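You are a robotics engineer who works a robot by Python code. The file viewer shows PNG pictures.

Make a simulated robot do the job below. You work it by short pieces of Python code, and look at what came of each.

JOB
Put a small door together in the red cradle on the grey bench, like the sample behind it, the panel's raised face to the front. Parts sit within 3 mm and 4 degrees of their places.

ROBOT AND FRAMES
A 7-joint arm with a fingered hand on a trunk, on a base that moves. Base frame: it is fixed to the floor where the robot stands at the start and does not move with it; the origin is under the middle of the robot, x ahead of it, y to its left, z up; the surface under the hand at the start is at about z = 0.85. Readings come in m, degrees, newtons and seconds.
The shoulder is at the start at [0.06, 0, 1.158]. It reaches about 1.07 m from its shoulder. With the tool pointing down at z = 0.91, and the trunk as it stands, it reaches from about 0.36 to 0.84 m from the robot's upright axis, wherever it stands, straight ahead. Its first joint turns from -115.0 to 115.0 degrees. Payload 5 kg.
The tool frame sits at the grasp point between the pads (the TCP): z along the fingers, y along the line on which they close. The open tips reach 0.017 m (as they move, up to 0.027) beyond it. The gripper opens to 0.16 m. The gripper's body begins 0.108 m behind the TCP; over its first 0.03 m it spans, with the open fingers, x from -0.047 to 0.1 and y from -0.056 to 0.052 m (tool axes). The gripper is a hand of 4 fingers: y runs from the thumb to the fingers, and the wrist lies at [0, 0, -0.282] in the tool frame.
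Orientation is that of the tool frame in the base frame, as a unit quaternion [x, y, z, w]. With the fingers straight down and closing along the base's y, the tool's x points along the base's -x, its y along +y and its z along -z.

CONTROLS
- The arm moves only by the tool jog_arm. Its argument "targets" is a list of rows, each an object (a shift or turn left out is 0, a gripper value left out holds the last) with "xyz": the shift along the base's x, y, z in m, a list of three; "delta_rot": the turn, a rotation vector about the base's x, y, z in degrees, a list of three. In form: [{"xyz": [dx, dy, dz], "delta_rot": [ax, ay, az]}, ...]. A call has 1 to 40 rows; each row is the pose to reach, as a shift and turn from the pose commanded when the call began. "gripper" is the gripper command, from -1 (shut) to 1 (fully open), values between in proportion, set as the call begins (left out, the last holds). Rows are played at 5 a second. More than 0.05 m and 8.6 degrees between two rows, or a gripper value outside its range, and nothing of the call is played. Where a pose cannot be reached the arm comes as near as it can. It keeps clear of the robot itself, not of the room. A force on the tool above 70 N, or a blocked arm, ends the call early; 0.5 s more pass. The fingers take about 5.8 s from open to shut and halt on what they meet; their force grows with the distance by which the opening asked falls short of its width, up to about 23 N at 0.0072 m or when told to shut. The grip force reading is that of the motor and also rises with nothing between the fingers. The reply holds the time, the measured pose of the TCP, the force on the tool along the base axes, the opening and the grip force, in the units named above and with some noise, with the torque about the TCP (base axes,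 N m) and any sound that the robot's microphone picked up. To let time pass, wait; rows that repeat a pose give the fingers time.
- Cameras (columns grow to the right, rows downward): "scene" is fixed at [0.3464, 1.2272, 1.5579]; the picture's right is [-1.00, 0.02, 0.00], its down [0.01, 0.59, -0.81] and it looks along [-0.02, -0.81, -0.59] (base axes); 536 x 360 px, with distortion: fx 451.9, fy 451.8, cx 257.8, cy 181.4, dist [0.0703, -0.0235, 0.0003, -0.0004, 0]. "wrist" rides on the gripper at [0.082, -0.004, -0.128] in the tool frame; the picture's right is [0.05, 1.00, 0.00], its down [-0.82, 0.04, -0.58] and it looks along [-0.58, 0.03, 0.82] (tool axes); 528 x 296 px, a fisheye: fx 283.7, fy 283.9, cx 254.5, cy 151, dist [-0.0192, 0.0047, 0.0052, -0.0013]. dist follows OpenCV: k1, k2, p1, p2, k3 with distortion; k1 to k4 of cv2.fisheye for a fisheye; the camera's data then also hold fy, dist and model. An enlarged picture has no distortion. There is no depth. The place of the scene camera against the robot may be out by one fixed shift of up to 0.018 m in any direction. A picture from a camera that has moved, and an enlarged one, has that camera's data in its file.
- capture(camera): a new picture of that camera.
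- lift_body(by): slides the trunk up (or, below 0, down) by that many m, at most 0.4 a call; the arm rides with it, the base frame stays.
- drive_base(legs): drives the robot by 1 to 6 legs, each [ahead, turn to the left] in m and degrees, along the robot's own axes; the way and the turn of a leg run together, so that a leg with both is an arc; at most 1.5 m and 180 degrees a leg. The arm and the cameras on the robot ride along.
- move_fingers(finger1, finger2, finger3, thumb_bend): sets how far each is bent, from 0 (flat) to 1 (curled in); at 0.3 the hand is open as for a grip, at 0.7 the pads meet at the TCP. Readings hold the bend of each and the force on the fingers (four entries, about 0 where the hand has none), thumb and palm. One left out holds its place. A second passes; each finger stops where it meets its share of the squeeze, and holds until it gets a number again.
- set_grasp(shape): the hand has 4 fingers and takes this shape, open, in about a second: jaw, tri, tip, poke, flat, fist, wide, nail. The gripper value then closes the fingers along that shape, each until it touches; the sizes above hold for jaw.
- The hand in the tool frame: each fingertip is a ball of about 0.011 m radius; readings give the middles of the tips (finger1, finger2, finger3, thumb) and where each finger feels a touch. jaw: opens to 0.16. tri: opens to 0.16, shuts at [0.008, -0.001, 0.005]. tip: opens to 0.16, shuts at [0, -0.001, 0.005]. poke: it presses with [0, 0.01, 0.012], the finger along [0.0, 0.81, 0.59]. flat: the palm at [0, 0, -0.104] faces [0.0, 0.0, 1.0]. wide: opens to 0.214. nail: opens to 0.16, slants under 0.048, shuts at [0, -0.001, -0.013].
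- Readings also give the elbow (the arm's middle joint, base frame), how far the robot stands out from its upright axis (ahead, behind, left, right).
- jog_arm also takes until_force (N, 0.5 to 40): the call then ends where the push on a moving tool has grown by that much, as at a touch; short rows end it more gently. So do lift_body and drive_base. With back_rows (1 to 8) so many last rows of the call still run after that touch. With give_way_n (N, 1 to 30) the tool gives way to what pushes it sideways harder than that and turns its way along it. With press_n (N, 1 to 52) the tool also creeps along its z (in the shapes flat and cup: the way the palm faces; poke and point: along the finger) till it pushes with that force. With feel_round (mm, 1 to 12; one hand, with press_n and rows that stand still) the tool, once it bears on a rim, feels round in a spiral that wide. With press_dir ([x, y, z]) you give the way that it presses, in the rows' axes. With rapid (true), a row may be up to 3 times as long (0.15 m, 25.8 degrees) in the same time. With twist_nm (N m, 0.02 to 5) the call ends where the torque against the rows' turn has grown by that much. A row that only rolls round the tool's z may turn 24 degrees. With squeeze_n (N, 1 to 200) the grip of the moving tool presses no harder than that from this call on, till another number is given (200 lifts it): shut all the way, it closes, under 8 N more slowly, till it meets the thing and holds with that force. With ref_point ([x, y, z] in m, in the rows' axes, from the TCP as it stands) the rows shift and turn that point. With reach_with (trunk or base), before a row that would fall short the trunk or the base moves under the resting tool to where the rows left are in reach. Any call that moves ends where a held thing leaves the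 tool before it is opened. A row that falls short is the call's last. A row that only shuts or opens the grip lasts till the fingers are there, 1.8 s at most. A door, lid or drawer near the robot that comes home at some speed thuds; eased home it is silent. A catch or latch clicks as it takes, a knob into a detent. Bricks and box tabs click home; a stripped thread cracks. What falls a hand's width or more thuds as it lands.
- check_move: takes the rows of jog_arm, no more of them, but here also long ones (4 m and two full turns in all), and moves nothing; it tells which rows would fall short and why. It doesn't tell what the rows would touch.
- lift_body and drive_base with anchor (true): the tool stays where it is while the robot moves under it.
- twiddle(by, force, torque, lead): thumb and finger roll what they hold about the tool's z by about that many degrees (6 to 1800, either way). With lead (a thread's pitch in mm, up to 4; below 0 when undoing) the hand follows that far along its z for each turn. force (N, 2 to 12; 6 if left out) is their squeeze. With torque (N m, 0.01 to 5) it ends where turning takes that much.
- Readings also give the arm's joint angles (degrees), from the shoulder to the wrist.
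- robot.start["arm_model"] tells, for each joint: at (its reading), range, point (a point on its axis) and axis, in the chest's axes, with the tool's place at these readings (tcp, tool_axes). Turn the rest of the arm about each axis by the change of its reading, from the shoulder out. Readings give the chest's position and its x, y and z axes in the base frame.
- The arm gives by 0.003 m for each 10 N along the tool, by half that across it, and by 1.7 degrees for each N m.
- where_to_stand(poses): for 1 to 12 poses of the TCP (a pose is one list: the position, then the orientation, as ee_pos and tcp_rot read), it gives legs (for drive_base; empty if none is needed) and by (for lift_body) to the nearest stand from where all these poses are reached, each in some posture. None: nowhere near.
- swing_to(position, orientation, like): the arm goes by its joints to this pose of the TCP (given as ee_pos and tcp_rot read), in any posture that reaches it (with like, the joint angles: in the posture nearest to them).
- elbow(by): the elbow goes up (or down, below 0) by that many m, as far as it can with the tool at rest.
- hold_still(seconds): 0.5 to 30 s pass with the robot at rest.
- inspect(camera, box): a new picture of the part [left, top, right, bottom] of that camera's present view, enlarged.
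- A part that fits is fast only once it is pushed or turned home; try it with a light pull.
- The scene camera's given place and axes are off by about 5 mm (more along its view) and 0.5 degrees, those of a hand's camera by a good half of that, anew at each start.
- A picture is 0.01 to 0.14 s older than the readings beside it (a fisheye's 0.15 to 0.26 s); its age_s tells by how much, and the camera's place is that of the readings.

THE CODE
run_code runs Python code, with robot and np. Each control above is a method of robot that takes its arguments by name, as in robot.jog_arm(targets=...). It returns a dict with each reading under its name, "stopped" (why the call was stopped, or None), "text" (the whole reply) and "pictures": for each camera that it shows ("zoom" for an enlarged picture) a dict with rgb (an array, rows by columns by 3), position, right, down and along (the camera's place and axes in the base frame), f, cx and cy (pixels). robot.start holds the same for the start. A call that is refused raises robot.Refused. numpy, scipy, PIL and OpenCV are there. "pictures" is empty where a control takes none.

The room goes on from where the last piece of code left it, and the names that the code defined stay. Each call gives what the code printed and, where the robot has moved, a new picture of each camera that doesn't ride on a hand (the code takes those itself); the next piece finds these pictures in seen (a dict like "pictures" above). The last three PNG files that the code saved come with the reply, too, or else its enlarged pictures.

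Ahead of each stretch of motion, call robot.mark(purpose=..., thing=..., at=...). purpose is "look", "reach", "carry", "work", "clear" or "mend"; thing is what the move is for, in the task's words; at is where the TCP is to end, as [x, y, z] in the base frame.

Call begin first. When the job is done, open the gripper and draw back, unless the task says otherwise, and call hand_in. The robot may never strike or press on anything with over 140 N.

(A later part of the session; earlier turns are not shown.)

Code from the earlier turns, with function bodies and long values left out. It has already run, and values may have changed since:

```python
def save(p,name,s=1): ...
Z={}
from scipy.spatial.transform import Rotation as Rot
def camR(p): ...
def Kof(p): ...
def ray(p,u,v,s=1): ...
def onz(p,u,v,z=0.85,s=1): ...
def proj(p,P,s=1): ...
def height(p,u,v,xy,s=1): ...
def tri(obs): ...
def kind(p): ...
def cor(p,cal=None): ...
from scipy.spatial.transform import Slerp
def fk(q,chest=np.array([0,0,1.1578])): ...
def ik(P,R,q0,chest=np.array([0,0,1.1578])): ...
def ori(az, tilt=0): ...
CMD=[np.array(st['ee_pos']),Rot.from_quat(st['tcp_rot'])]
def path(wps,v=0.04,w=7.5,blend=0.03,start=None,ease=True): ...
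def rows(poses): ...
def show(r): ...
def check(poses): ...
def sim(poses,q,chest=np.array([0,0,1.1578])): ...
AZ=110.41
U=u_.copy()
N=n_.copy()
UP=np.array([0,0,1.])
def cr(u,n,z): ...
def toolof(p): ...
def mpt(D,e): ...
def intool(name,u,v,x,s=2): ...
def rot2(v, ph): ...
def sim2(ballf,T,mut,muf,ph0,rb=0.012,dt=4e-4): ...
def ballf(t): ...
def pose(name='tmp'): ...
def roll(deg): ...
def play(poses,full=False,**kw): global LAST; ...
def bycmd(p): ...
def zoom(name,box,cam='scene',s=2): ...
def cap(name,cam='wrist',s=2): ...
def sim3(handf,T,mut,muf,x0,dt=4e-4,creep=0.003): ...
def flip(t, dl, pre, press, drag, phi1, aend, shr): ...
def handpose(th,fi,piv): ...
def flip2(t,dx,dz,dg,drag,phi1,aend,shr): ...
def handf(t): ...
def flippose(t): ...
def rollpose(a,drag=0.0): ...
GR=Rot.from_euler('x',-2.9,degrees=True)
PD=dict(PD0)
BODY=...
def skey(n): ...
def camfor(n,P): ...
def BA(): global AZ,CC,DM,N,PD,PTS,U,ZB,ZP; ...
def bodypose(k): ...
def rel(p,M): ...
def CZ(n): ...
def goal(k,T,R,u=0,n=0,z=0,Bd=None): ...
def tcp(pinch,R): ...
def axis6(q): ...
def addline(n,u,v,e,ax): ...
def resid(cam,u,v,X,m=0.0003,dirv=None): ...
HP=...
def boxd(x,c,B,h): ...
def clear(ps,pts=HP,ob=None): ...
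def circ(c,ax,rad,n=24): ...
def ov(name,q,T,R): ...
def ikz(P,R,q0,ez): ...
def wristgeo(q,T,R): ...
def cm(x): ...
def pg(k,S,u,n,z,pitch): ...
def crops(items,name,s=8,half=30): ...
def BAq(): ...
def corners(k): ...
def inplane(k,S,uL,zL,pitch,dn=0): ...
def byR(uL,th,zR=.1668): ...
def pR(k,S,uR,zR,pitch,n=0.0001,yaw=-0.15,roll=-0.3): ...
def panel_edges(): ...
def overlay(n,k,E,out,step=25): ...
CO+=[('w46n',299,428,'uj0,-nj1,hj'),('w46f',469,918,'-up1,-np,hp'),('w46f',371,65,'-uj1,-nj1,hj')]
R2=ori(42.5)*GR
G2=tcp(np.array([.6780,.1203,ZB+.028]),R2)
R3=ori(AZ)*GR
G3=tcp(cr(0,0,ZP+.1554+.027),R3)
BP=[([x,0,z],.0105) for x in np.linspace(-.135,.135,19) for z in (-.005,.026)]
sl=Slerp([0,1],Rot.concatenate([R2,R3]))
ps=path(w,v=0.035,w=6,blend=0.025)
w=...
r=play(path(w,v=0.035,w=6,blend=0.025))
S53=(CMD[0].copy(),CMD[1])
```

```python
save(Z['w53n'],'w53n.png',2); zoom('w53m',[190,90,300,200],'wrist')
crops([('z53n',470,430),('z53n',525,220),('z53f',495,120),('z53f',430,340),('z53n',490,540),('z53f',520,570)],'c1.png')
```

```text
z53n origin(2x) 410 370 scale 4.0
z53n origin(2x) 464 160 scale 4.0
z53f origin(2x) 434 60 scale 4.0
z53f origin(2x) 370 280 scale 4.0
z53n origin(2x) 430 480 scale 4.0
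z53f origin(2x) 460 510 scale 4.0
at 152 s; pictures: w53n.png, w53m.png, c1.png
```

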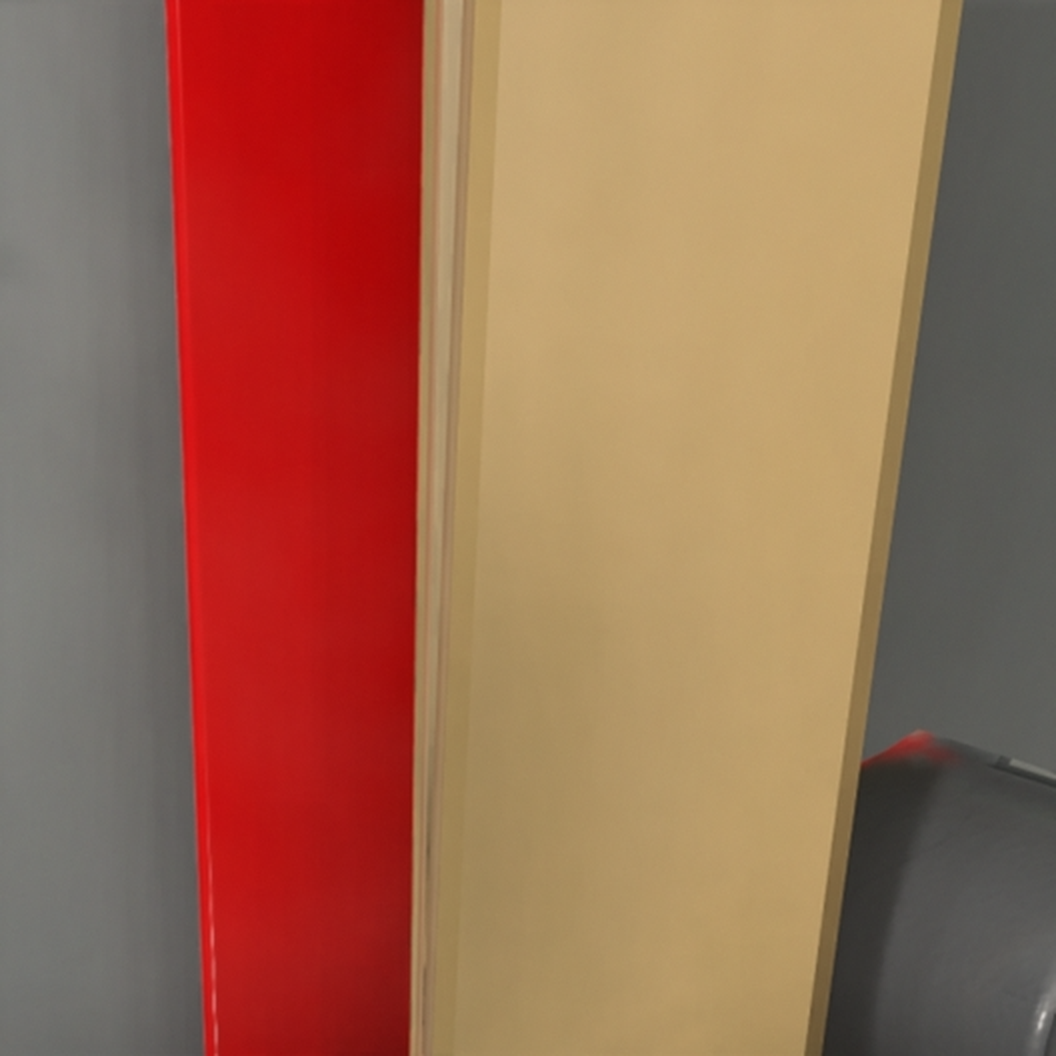

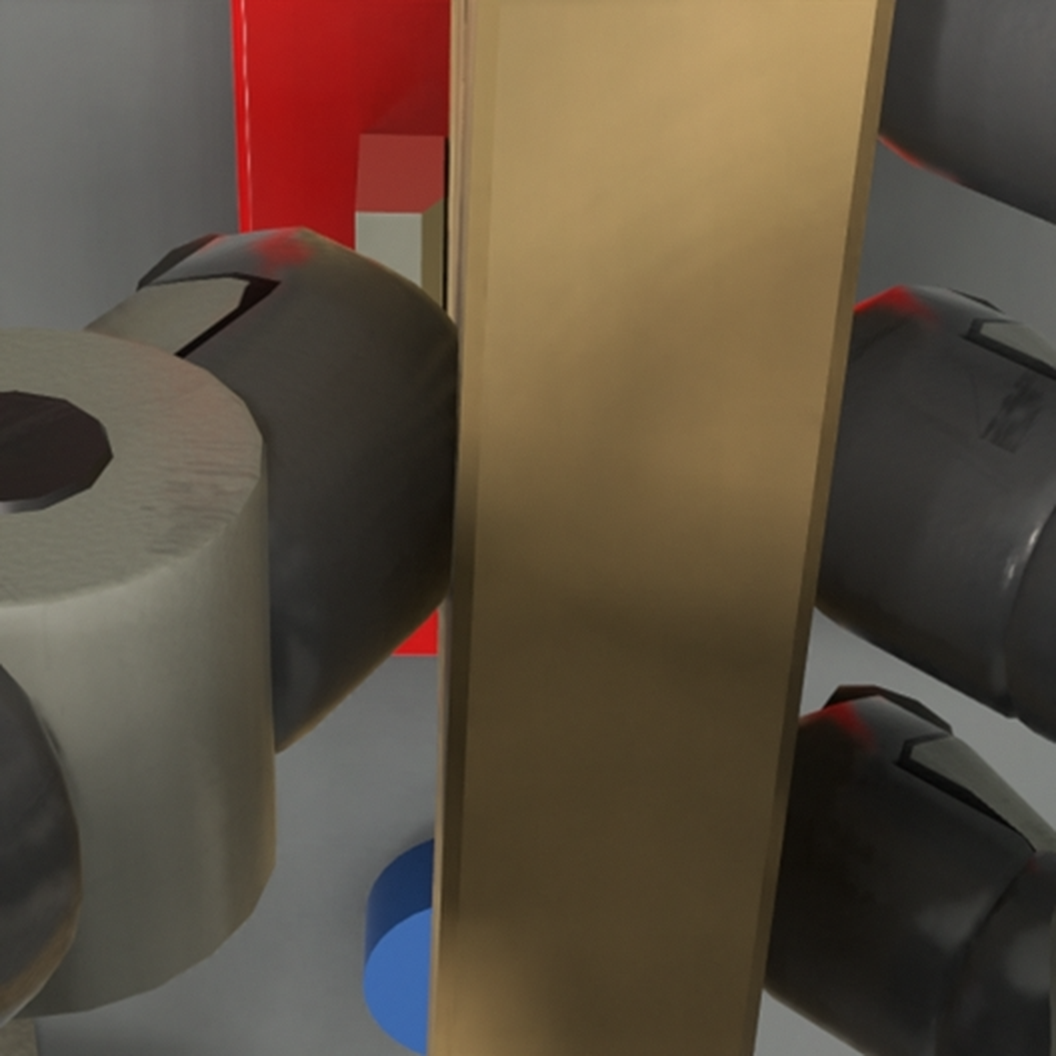

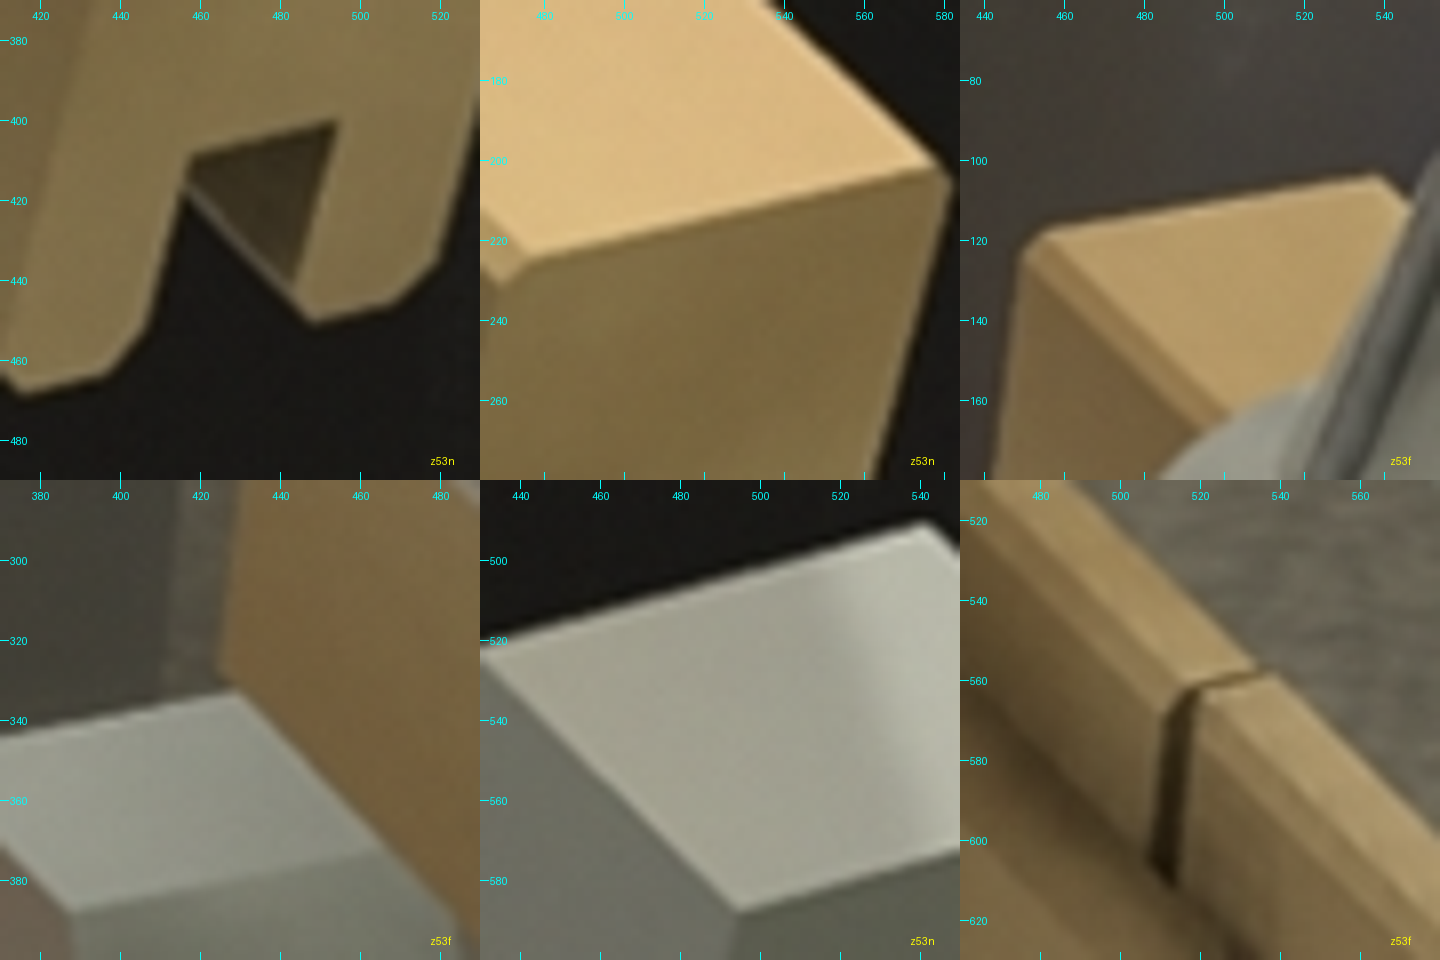

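```python
CO+=[('w53m',356,211,'-uj0,-nj1,hj'),('w53m',360,134,'-uj0,-nj1,0'),('z53n',494.5,587.5,'up1,np,hp'),('z53n',608,555,'up1,-np,hp'),('z53f',429.5,332.5,'-up1,-np,hp'),('z53f',348,348,'-up1,np,hp')]
BODY['t53']=dict(p=cr(0,0,ZP+.192),obs=[('z53n',457.5,409,'Lh,g,gd'),('z53n',494.5,399.5,'Lh,-g,gd'),('z53n',415,468.5,'Lh,th-c,0'),('z53n',509,445,'Lh,-th+c,0'),('z53n',519.5,435,'Lh,-th,c'),
 ('z53n',469.5,231,'Lh,th,W-.001'),('z53n',476,224.5,'Lh,th-.001,W'),('z53n',577.5,201,'Lh,-th+.001,W'),('z53n',582,205.5,'Lh,-th,W-.001'),
 ('z53f',449,123.5,'-Lh,th,W-.001'),('z53f',455,117.5,'-Lh,th-.001,W'),('z53f',539,103.5,'-Lh,-th+.001,W'),('z53f',424,327.5,'-Lh,th,c'),
 ('w53f',413,971,'-Lh,-th,W-.001'),('w53f',424,982,'-Lh,-th+.001,W'),('w53f',615,979,'-Lh,th-.001,W'),('w53f',627,968,'-Lh,th,W-.001'),('w53f',753,3,'-.05,th,W-.001',0),('w53f',446,3,'-.05,-th,W-.001',0),
 ('w53n',964,3,'.07,th,W-.001',0),('w53n',940,3,'.07,th-.001,W',0),('w53n',502,3,'.07,-th+.001,W',0),('w53n',476,3,'.07,-th,W-.001',0)])
BAq(); Bc=np.c_[U,N,UP]
def ends(k):
    p,M=bodypose(k); print(k,rel(p,M),'L',cm(p+M@[PD['Lh'],0,0]),'R',cm(p+M@[-PD['Lh'],0,0]))
ends('t53')
zt=ZP+PD['W']+PD['Lr']+PD['tl']
for n,u,v,l in [('z53f',520,563,'panel R back'),('z53f',539,559,'panel R front'),('z53f',516,561,'ten R back'),('z53f',534,556.5,'ten R front'),('z53n',290,446,'L ten back'),('z53n',311,440,'L ten front')]: print(l,cm(onz(CZ(n),u,v,zt,2)))
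```

```text
chi2 390.4 n 725 par 281 [(2.9, "('z_crR', 403, 415, '-uj1,nj1,0')"), (3.0, "(('z36b', 443, 95, '-W+c,th,Lr'), 'r36')"), (3.9, "(('w53f', 446, 3, '-.05,-th,W-.001', 0), 't53')"), (7.4, "('z53f', 429.5, 332.5, '-up1,-np,hp')")]
{'scene': array([ 0.005 ,  0.0052,  0.0099,  0.003 , -0.0043, -0.0012]), 'wrist': array([-0.0005, -0.0019,  0.0009, -0.0002,  0.0002, -0.0001])} 0.8502723469389978
{'cx': 0.1247, 'cy': 0.469, 'yaw': 1.9288, 'zp': 0.8599, 'uj0': 0.0851, 'uj1': 0.1351, 'nj0': 0.01, 'nj1': 0.022, 'hj': 0.024, 'up0': 0.1407, 'up1': 0.1608, 'np': 0.01, 'hp': 0.1823} 110.50951323406748
{'Lh': 0.1401, 'th': 0.0095, 'W': 0.0451, 'c': 0.0015, 'g': 0.0032, 'gd': 0.01, 'Lr': 0.1102, 'tl': 0.0091, 'tt': 0.0031, 'tc': 0.0012, 'Pl': 0.1042, 'Ph': 0.1294, 'b0': 0.014, 'b1': 0.0303, 'fr': 0.0061, 'pt': 0.0029, 'pc': 0.001, 'pl': 0.0013}

station [0.1047 0.4792 1.2623] [ 0.2  0.  -0.3] [0.22 0.09 0.16]
station [0.0998 0.4917 1.255 ] [ 0.4  0.2 -0.2] [ 0.3  -0.06  0.04]
station [0.0872 0.5427 1.2108] [-0.8 -1.   0.3] [-0.03 -0.02 -0.17]
t53 (array([  1.21,   0.11, 193.07]), array([-0.41, -1.21, -1.22])) L [141.2   3.1 190.1] R [-138.8   -2.9  196. ]
panel R back [-105.2    1.6  164.4]
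panel R front [-105.2   -2.3  164.4]
ten R back [-106.1    2.   164.4]
ten R front [-106.3   -1.9  164.4]
L ten back [103.9   2.5 164.4]
L ten front [103.9  -1.4 164.4]
at 152 s; pictures: none, as the robot has not moved
```

```python
CO[:]=[o for o in CO if o[:2]!=('z53f',429.5)]
BODY['t53']['obs']=[o for o in BODY['t53']['obs'] if o[:2]!=('w53f',446)]
BAq(); Bc=np.c_[U,N,UP]; ends('t53')
w=[goal('t53',*S53,u=0,n=0.0001,z=.187),goal('t53',*S53,u=0,n=0.0001,z=.1765)]
ps=path(w,v=0.004,w=1,blend=.001); print(len(ps))
r=play(ps,until_force=2.5); S54=(CMD[0].copy(),CMD[1])
zoom('w54n',[200,0,300,100],'wrist'); zoom('w54f',[190,190,300,296],'wrist'); zoom('w54m',[190,90,300,200],'wrist');zoom('z54n',[365,165,455,225]);zoom('z54f',[290,100,380,160])
crops([('w54f',440,960),('w54f',610,960),('w54m',380,180),('w54n',490,60),('w54n',950,60),('w54f',740,60)],'c1.png')
```

```text
chi2 318.0 n 722 par 281 [(2.7, "(('w32_p', 301, 810, '-Pl+pl,-pt,Ph-pl'), 'p0')"), (2.7, '((np.float64(0.098), np.float64(0.493), np.float64(1.2587)),'), (2.8, "('z_crR', 403, 415, '-uj1,nj1,0')"), (3.0, "(('z36b', 443, 95, '-W+c,th,Lr'), 'r36')")]
{'scene': array([ 0.0049,  0.005 ,  0.0098,  0.0028, -0.0043, -0.0013]), 'wrist': array([-0.0005, -0.0019,  0.0009, -0.0001,  0.0003, -0.0001])} 0.8502185594418209
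{'cx': 0.1246, 'cy': 0.4691, 'yaw': 1.9287, 'zp': 0.8599, 'uj0': 0.0851, 'uj1': 0.1351, 'nj0': 0.01, 'nj1': 0.022, 'hj': 0.024, 'up0': 0.1407, 'up1': 0.1608, 'np': 0.01, 'hp': 0.1824} 110.50656107504818
{'Lh': 0.1401, 'th': 0.0095, 'W': 0.0451, 'c': 0.0015, 'g': 0.0032, 'gd': 0.01, 'Lr': 0.1102, 'tl': 0.0091, 'tt': 0.0032, 'tc': 0.0012, 'Pl': 0.1042, 'Ph': 0.1295, 'b0': 0.014, 'b1': 0.0303, 'fr': 0.0061, 'pt': 0.0029, 'pc': 0.001, 'pl': 0.0013}

station [0.1047 0.4792 1.2623] [ 0.2  0.  -0.3] [0.23 0.1  0.16]
station [0.0998 0.4917 1.255 ] [ 0.4  0.2 -0.2] [ 0.31 -0.06  0.03]
station [0.0872 0.5427 1.2108] [-0.9 -1.   0.3] [-0.02 -0.05 -0.17]
t53 (array([  0.99,   0.01, 192.96]), array([-0.41, -1.21, -1.21])) L [141.   3. 190.] R [-139.1   -3.   195.9]
7
{'stopped': None, 'time_s': 153.4, 'ee_pos': [0.1252, 0.4685, 1.0672], 'tcp_rot': [0.562, 0.827, 0.023, 0.005], 'ft_force': [0.0, -0.1, -2.3], 'moment': [0.03, 0.0, 0.02], 'finger_gap': 0.0133, 'gripper_force': 10.2, 'bend': [0.66, 0.66, 0.66, 0.67], 'finger forces': [2.7, 3.9, 3.5, 0.0, 9.9, 0.0], 'fingertips': [[0.0299, 0.019, 0.0059], [-0.0008, 0.0184, 0.0071], [-0.0297, 0.018, 0.0059], [-0.0005, -0.0189, 0.0051]], 'joint angles': [-57.0, 12.1, 29.0, 112.3, -27.0, 64.9, 51.3], 'elbow': [0.1062, 0.1064, 1.529], 'chest position': [-0.0002, 0.0012, 1.1571]}
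cmd [0.1257 0.4677 1.0678] meas-cmd [-1.26 -0.04 -0.08  0.02 -0.24  0.1 ]
w54f origin(2x) 380 900 scale 4.0
w54f origin(2x) 550 900 scale 4.0
w54m origin(2x) 320 120 scale 4.0
w54n origin(2x) 430 0 scale 4.0
w54n origin(2x) 890 0 scale 4.0
w54f origin(2x) 680 0 scale 4.0
at 153 s; pictures: scene, z54n.png, z54f.png, c1.png
```

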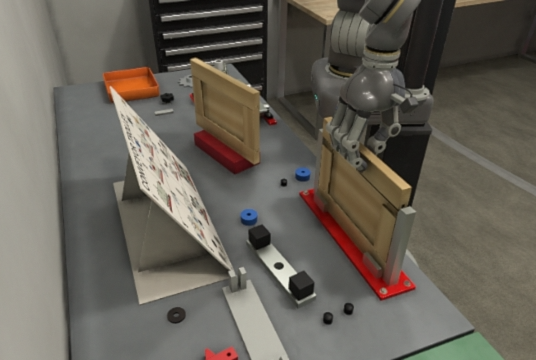

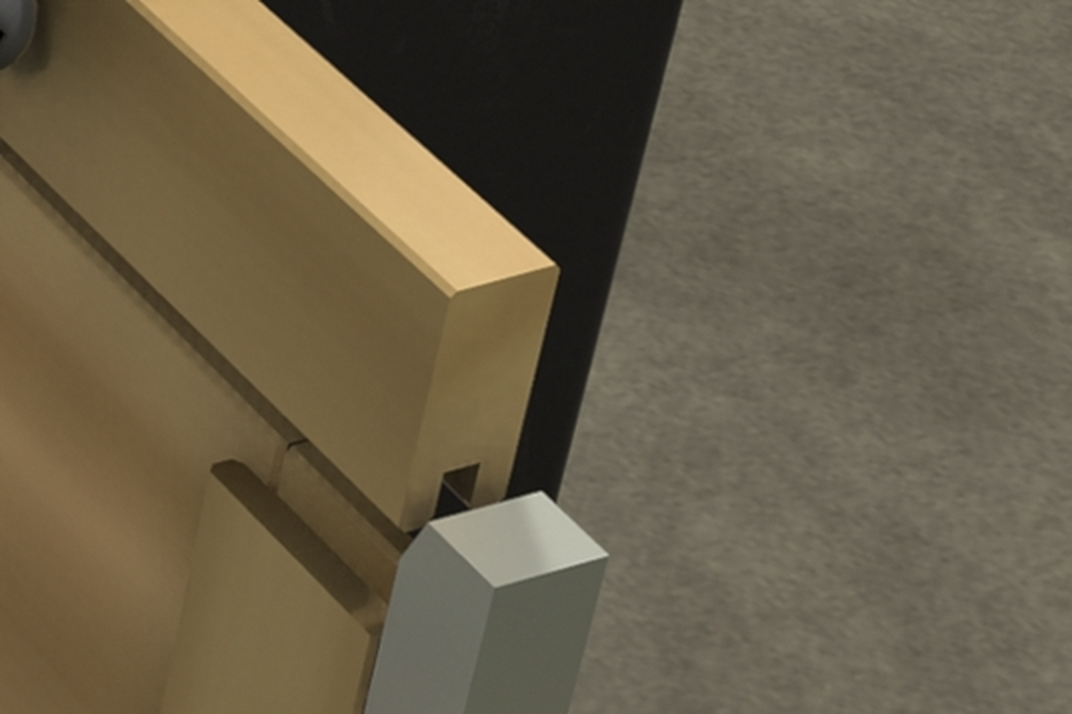

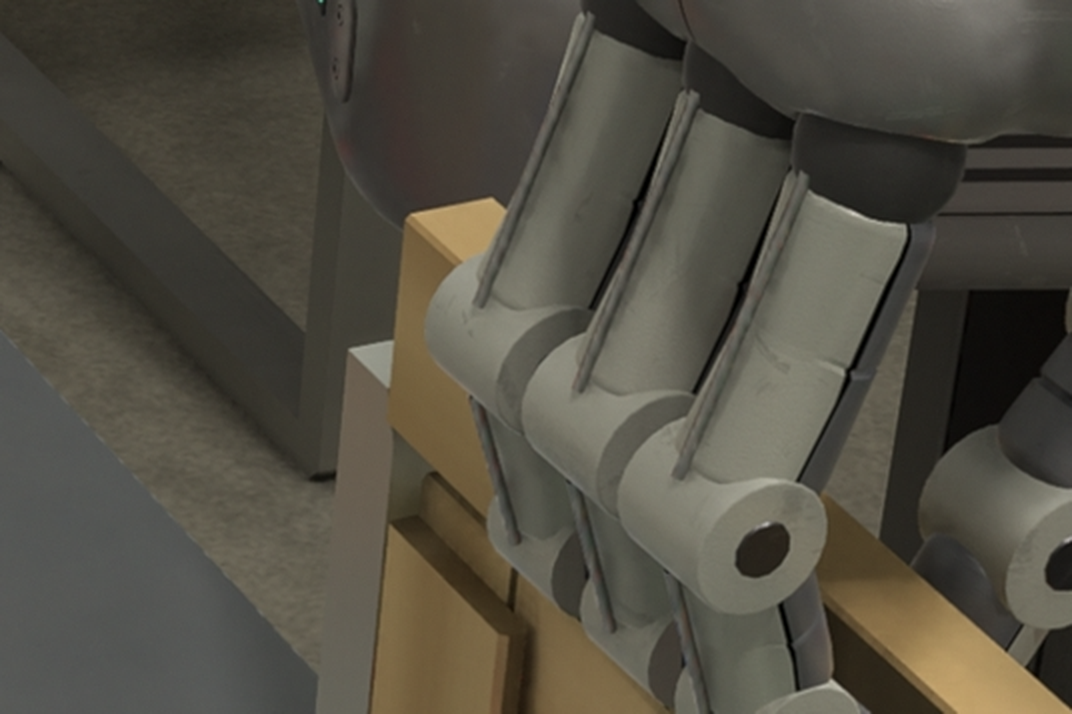

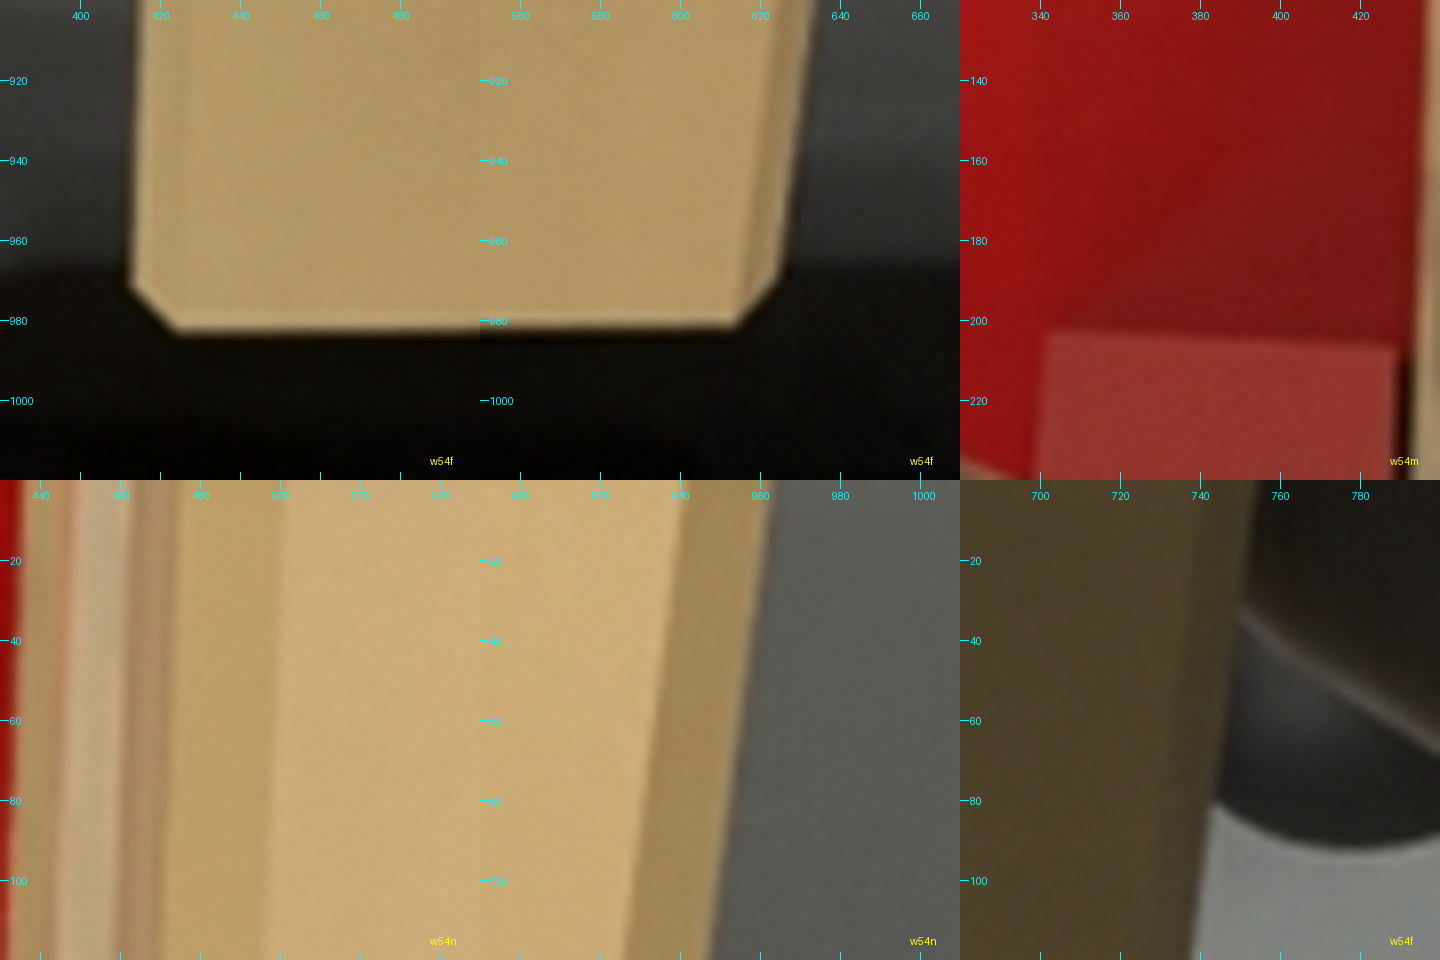

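```python
crops([('z54n',450,490),('z54n',505,280),('z54f',450,215),('z54f',400,410)],'c1.png')
```

```text
z54n origin(2x) 390 430 scale 4.0
z54n origin(2x) 444 220 scale 4.0
z54f origin(2x) 390 154 scale 4.0
z54f origin(2x) 340 350 scale 4.0
at 153 s; pictures: c1.png
```

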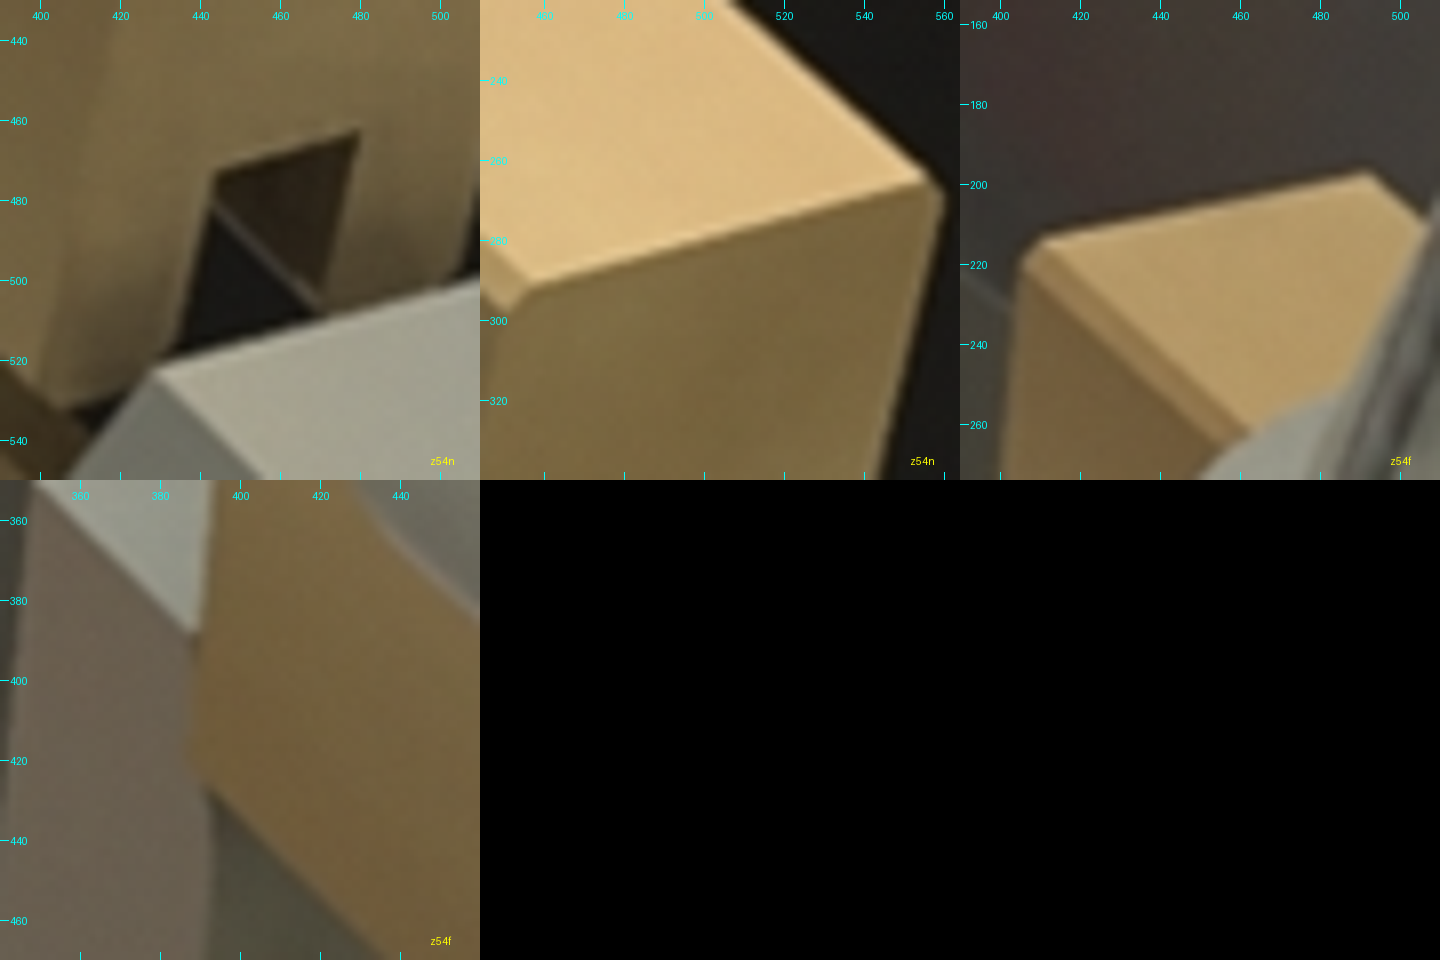

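```python
CO+=[('w54m',342,202.5,'-uj0,-nj1,0'),('w54m',429.5,207,'-uj0,-nj0,0')]
BODY['t54']=dict(p=cr(0,0,ZP+.176),obs=[('z54n',443.5,473.5,'Lh,g,gd'),('z54n',480,462.5,'Lh,-g,gd'),('z54n',404.5,532.5,'Lh,th-c,0'),
 ('z54n',450.5,298.5,'Lh,th,W-.001'),('z54n',456.5,291.5,'Lh,th-.001,W'),('z54n',555.5,264.5,'Lh,-th+.001,W'),('z54n',560,269,'Lh,-th,W-.001'),
 ('z54f',404.5,219.5,'-Lh,th,W-.001'),('z54f',410,213.5,'-Lh,th-.001,W'),('z54f',492,197,'-Lh,-th+.001,W'),('z54f',387,421,'-Lh,th,c'),
 ('w54f',412.5,971.5,'-Lh,-th,W-.001'),('w54f',424,983,'-Lh,-th+.001,W'),('w54f',614,981.5,'-Lh,th-.001,W'),('w54f',625,969.5,'-Lh,th,W-.001'),('w54f',754,3,'-.05,th,W-.001',0),
 ('w54n',963.5,3,'.07,th,W-.001',0),('w54n',941,3,'.07,th-.001,W',0),('w54n',502,3,'.07,-th+.001,W',0),('w54n',475,3,'.07,-th,W-.001',0)])
BAq(); Bc=np.c_[U,N,UP]; ends('t53'); ends('t54')
```

```text
chi2 323.5 n 767 par 293 [(2.6, "(('w32_p', 301, 810, '-Pl+pl,-pt,Ph-pl'), 'p0')"), (2.7, '((np.float64(0.0998), np.float64(0.4917), np.float64(1.255))'), (2.8, "('z_crR', 403, 415, '-uj1,nj1,0')"), (3.0, "(('z36b', 443, 95, '-W+c,th,Lr'), 'r36')")]
{'scene': array([ 0.0049,  0.0049,  0.0096,  0.0026, -0.0042, -0.0012]), 'wrist': array([-0.0005, -0.0019,  0.0009, -0.0003,  0.0002, -0.0003])} 0.8502021644786565
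{'cx': 0.1246, 'cy': 0.4691, 'yaw': 1.9287, 'zp': 0.8599, 'uj0': 0.0851, 'uj1': 0.1351, 'nj0': 0.01, 'nj1': 0.0221, 'hj': 0.024, 'up0': 0.1407, 'up1': 0.1608, 'np': 0.01, 'hp': 0.1824} 110.50722865889875
{'Lh': 0.1402, 'th': 0.0095, 'W': 0.0451, 'c': 0.0015, 'g': 0.0033, 'gd': 0.01, 'Lr': 0.1102, 'tl': 0.0091, 'tt': 0.0032, 'tc': 0.0012, 'Pl': 0.1043, 'Ph': 0.1295, 'b0': 0.014, 'b1': 0.0303, 'fr': 0.0061, 'pt': 0.0029, 'pc': 0.001, 'pl': 0.0013}

station [0.0998 0.4917 1.255 ] [ 0.3  0.2 -0.2] [ 0.32 -0.06  0.03]
station [0.0872 0.5427 1.2108] [-1.  -0.9  0.3] [-0.   -0.06 -0.19]
station [0.0884 0.5383 1.1961] [ 0.4 -0.5  0.1] [-0.12  0.03  0.1 ]
t53 (array([  0.95,  -0.  , 193.01]), array([-0.42, -1.18, -1.23])) L [141.1   3.  190.1] R [-139.2   -3.   195.9]
t54 (array([ -1.12,   1.39, 175.99]), array([ 0.17, -0.02,  0.27])) L [139.1   0.7 175.9] R [-141.3    2.1  176. ]
at 153 s; pictures: none, as the robot has not moved
```

```python
w=[goal('t54',*S54,u=0,n=0.0001,z=.175),goal('t54',*S54,u=0,n=0.0001,z=.1530)]
ps=path(w,v=0.003,w=1,blend=.0004); print(len(ps))
robot.mark(purpose='carry',thing='upper long bar of the door',at=[float(x) for x in w[-1][0]])
r=play(ps,until_force=7,full=True); print(cm(CMD[0]),cm(w[-1][0]))
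zoom('w55f',[190,190,300,296],'wrist');zoom('z55n',[355,175,445,235]);zoom('z55f',[290,110,380,170])
```

```text
10
time_s: 155.6
ee_pos: [0.123, 0.4684, 1.0468]
tcp_rot: [0.562, 0.827, 0.027, 0.004]
ft_force: [0.3, 1.3, 1.7]
moment: [-0.03, -0.01, -0.03]
finger_gap: 0.0134
gripper_force: 9.8
shape: jaw
bend: [0.66, 0.66, 0.66, 0.67]
finger forces: [3.5, 4.1, 3.7, 0.0, 10.9, 0.0]
fingertips: [[0.0299, 0.019, 0.0059], [0.0005, 0.018, 0.0059], [-0.0297, 0.018, 0.0059], [-0.0005, -0.0189, 0.0051]]
touch: [[0.0298, 0.0098, 0.0057], [0.0001, 0.0098, 0.0063], [-0.03, 0.0098, 0.0043], [0.0003, -0.0093, 0.0047]]
joint angles: [-57.6, 13.5, 28.9, 114.1, -27.0, 60.8, 54.1]
elbow: [0.1125, 0.1123, 1.5263]
joints allow a turn about the tool's z of: [120.0, -250.0]
trunk travel left (down, up): [-0.767, 0.223]
robot x, y, heading: [-0.0029, 0.002, -0.2]
stands out: [0.302, 0.302, 0.564, 0.345]
chest position: [-0.0003, 0.0011, 1.1572]
chest axes: [[1.0, 0.0, 0.0001], [0.0, 1.0, -0.0001], [-0.0001, 0.0001, 1.0]]
cmd [0.124  0.4682 1.0448] meas-cmd [-1.71 -0.38  2.19 -0.07  0.14 -0.14]
[ -0.6  -0.9 185. ] [ -0.6  -0.9 185. ]
at 156 s; pictures: scene, w55f.png, z55n.png, z55f.png
```

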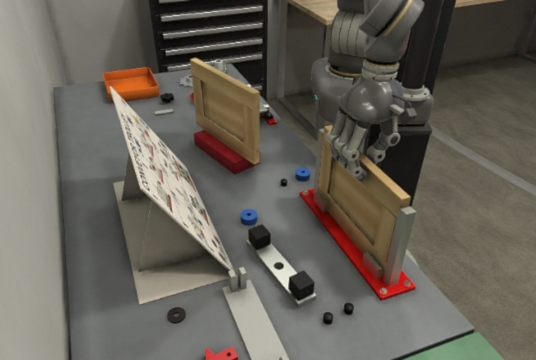

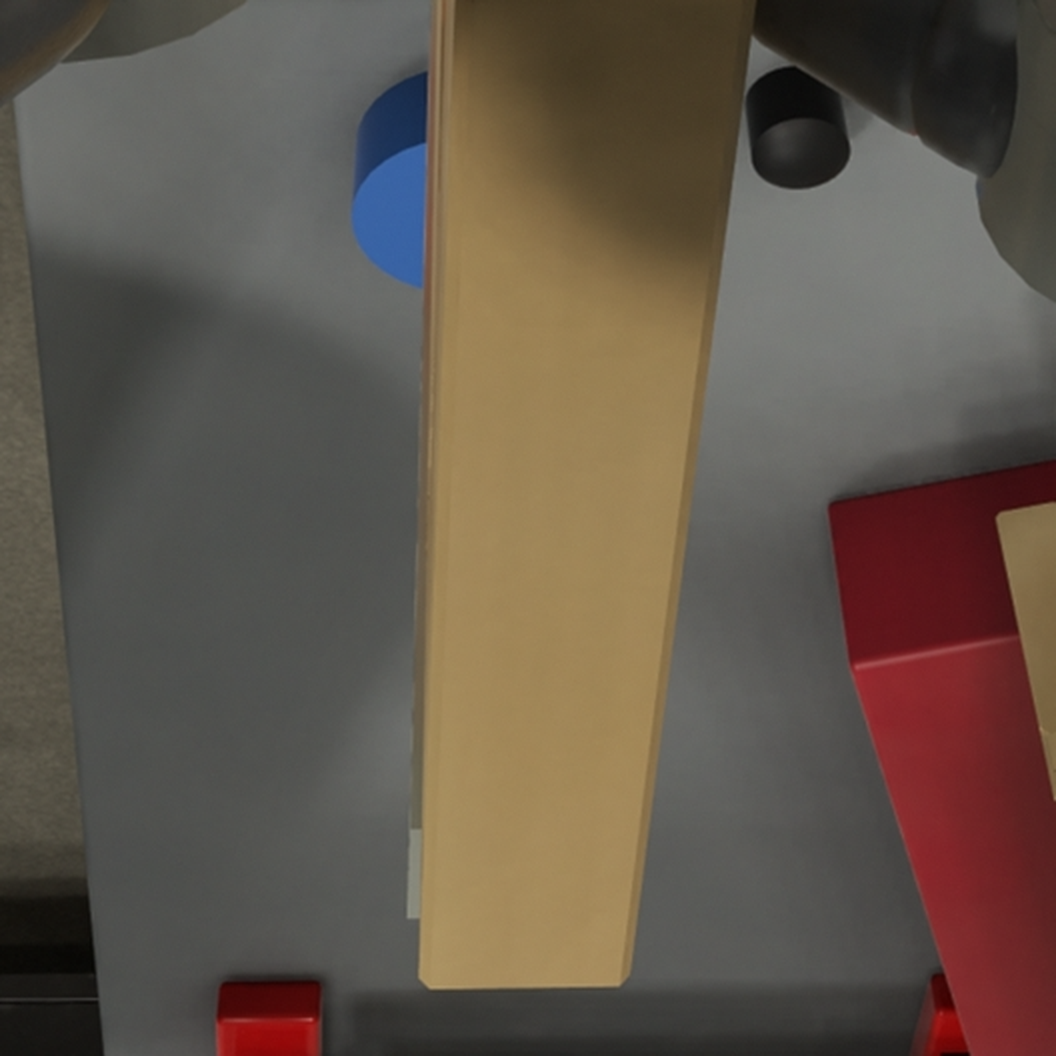

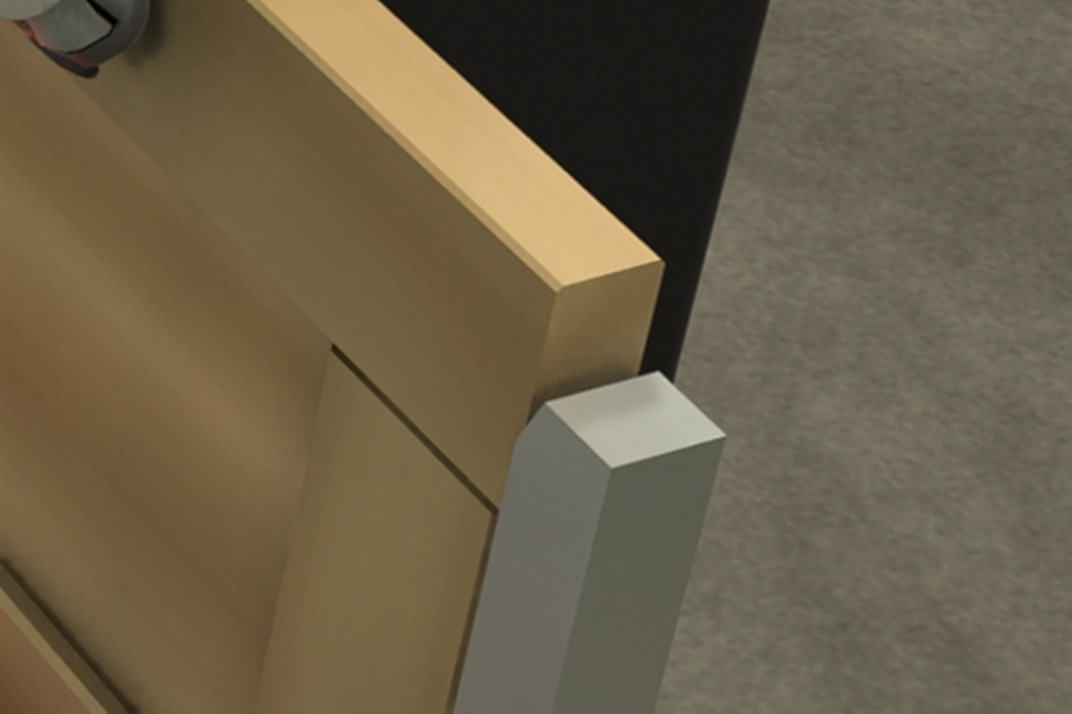

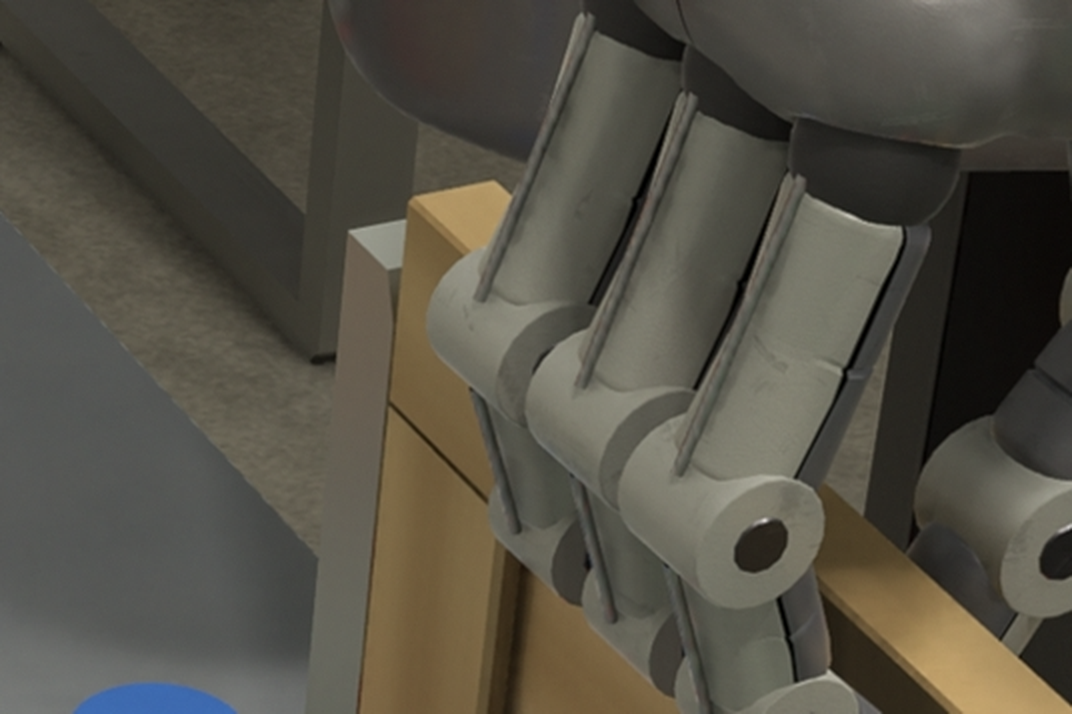

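```python
zoom('w55n',[200,0,300,100],'wrist')
crops([('z55n',610,280),('z55f',455,200),('z55n',470,490),('z55f',420,430),('w55n',490,60),('w55n',960,60)],'c1.png')
from scipy.optimize import least_squares
def nz(n,u,v,uu):
    s=least_squares(lambda x:proj(CZ(n),cr(uu,x[0],ZP+x[1]),2)[0]-[u,v],[0,.2],x_scale=.001); return (s.x*1000).round(2)
for n,u,v,uu in [('z55n',561,287,.1402),('z55n',660,260,.1402),('z55f',414,197,-.1402),('z55f',496,181,-.1402)]: print(n,nz(n,u,v,uu))
print(2*PD['W']+PD['Lr'])
```

```text
z55n origin(2x) 550 220 scale 4.0
z55f origin(2x) 394 140 scale 4.0
z55n origin(2x) 410 430 scale 4.0
z55f origin(2x) 360 370 scale 4.0
w55n origin(2x) 430 0 scale 4.0
w55n origin(2x) 900 0 scale 4.0
z55n [  7.85 200.31]
z55n [ -9.51 200.38]
z55f [  8.51 199.96]
z55f [ -8.77 199.86]
0.20048309892281935
at 156 s; pictures: w55n.png, c1.png
```

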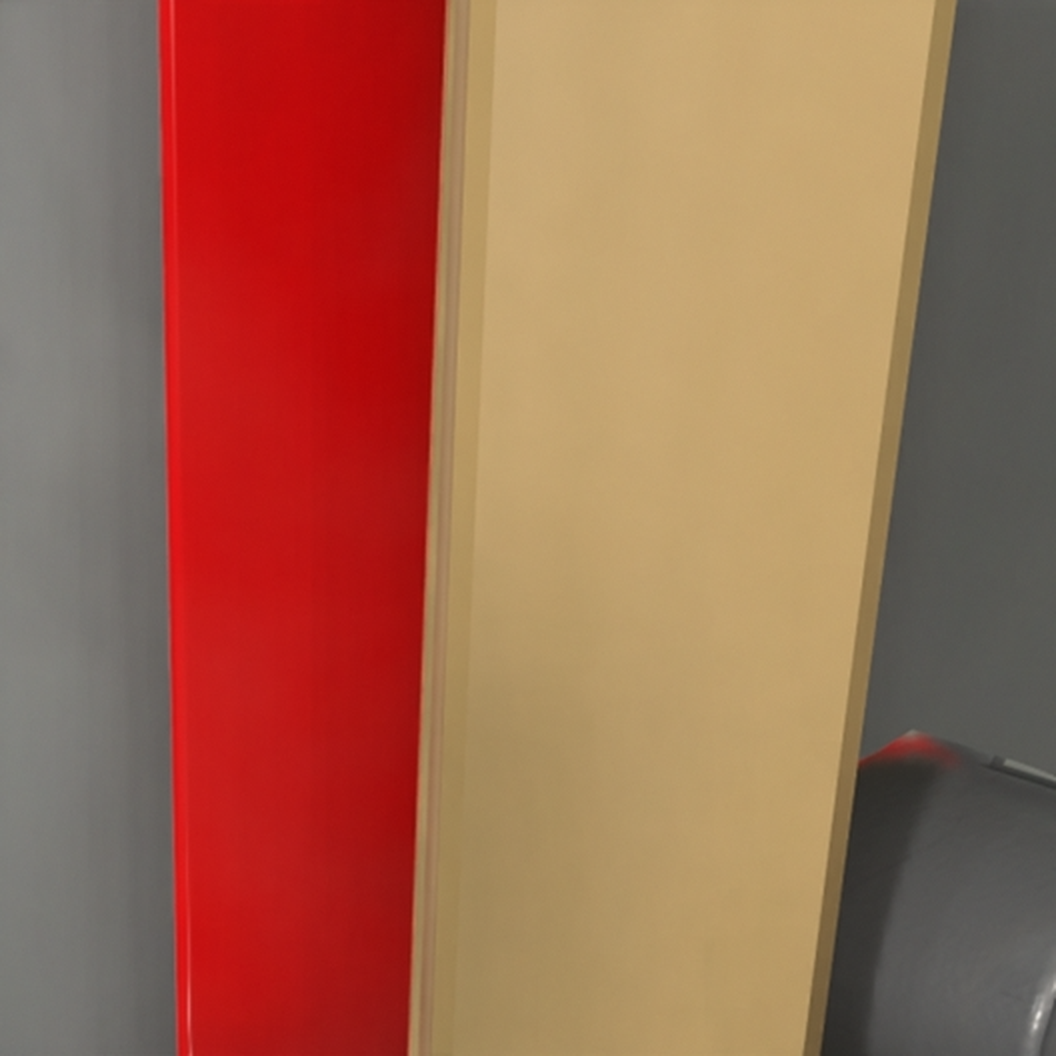

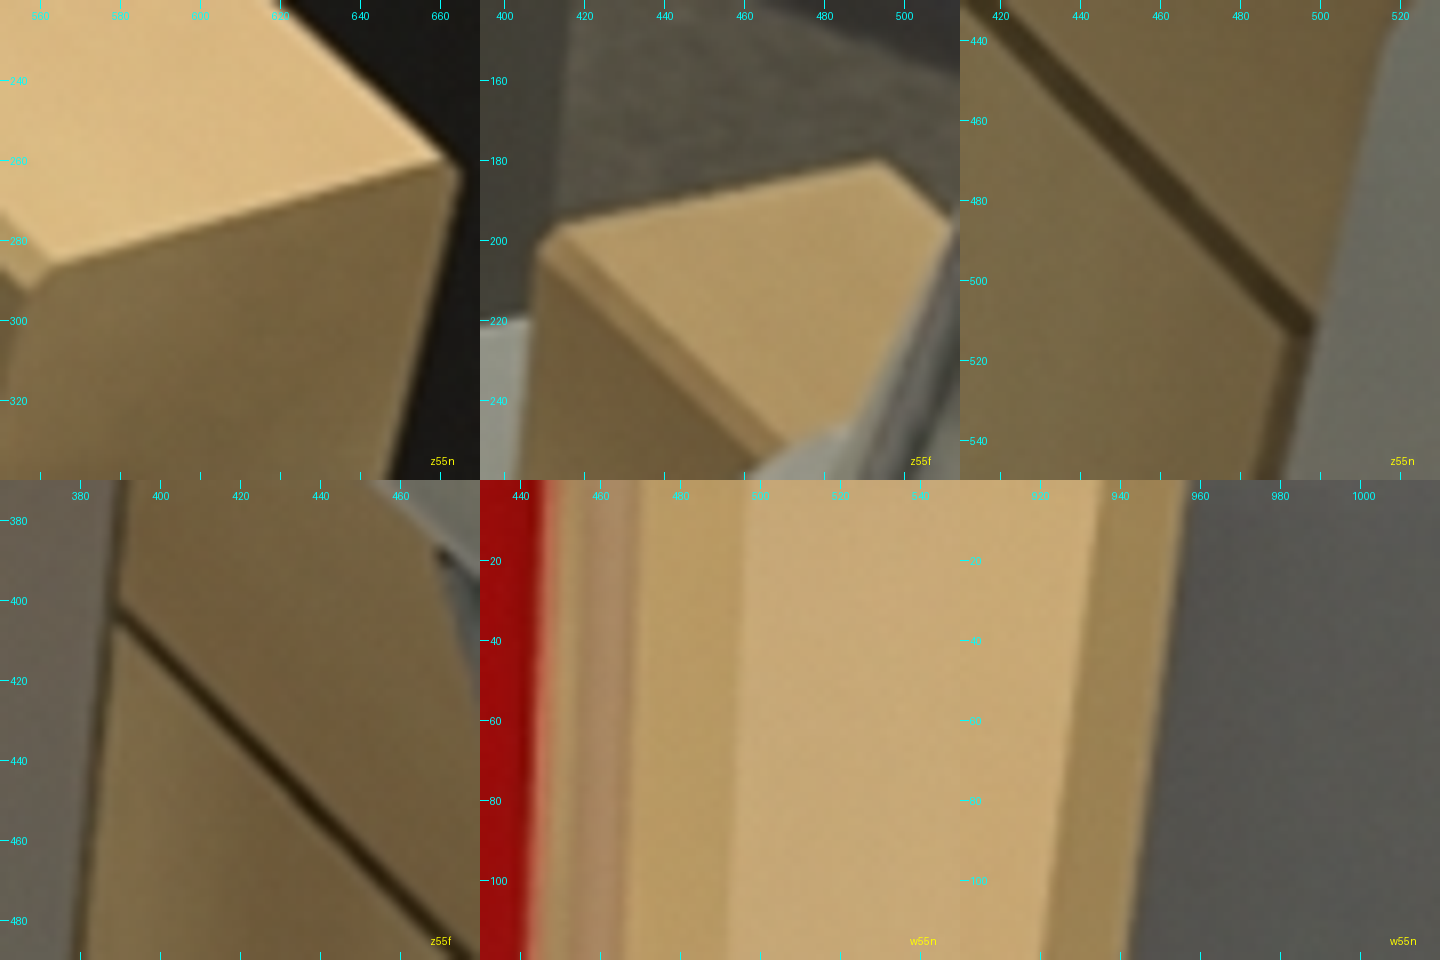

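```python
R0=CMD[1]; e=CMD[0]+[0,0,.15]-N*.05
w=[(CMD[0]+[0,0,.08],R0),(e,R0)]
robot.mark(purpose='clear',thing='upper long bar of the door',at=[float(x) for x in e])
r=play([(CMD[0].copy(),R0)],gripper=-1+2*.042/.16)
assert r['finger_gap']>0.035
ps=path(w,v=0.03,blend=.015); check(ps)
r=play(ps,gripper=0.0)
cap('w56'); zoom('z56',[280,110,450,305])
```

```text
{'stopped': None, 'time_s': 156.9, 'ee_pos': [0.125, 0.4688, 1.0452], 'tcp_rot': [0.562, 0.827, 0.027, 0.003], 'ft_force': [-0.1, -0.2, 0.1], 'moment': [-0.01, -0.03, 0.05], 'finger_gap': 0.0422, 'gripper_force': 0.2, 'bend': [0.6, 0.59, 0.6, 0.59], 'finger forces': [0.0, 0.0, 0.0, 0.0, 0.0, 0.0], 'fingertips': [[0.0295, 0.0308, 0.0056], [0.0005, 0.0322, 0.005], [-0.03, 0.0313, 0.0053], [-0.0001, -0.0326, 0.0035]], 'joint angles': [-57.5, 13.7, 28.8, 114.2, -26.9, 60.5, 54.1], 'elbow': [0.1123, 0.113, 1.5251], 'chest position': [-0.0002, 0.0011, 1.1571]}
cmd [0.124  0.4682 1.0448] meas-cmd [-0.14  0.08 -0.03 -0.02  0.16 -0.09]
every row is in reach
fingertips at the last pose, as now bent (base frame): [[0.095, 0.491, 1.191], [0.107, 0.463, 1.19], [0.117, 0.435, 1.189], [0.046, 0.439, 1.189]]
{'stopped': None, 'time_s': 158.9, 'ee_pos': [0.0784, 0.4499, 1.1928], 'tcp_rot': [0.562, 0.827, 0.027, 0.003], 'ft_force': [-0.7, 0.0, 0.5], 'moment': [0.01, -0.01, 0.01], 'finger_gap': 0.0788, 'gripper_force': 0.0, 'bend': [0.5, 0.5, 0.5, 0.5], 'finger forces': [0.0, 0.0, 0.0, 0.1, 0.1, 0.0], 'fingertips': [[0.0302, 0.0504, 0.006], [-0.0007, 0.0498, 0.0054], [-0.0299, 0.0504, 0.0055], [0.0, -0.0516, 0.0044]], 'joint angles': [-57.8, 1.7, 31.9, 104.3, -27.8, 85.3, 44.2], 'elbow': [0.0656, 0.0495, 1.5441], 'chest position': [-0.0003, 0.001, 1.1571]}
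cmd [0.0772 0.4507 1.1948] meas-cmd [ 0.12 -0.92 -1.75 -0.05  0.18 -0.11]
at 159 s; pictures: scene, w56.png, z56.png
```

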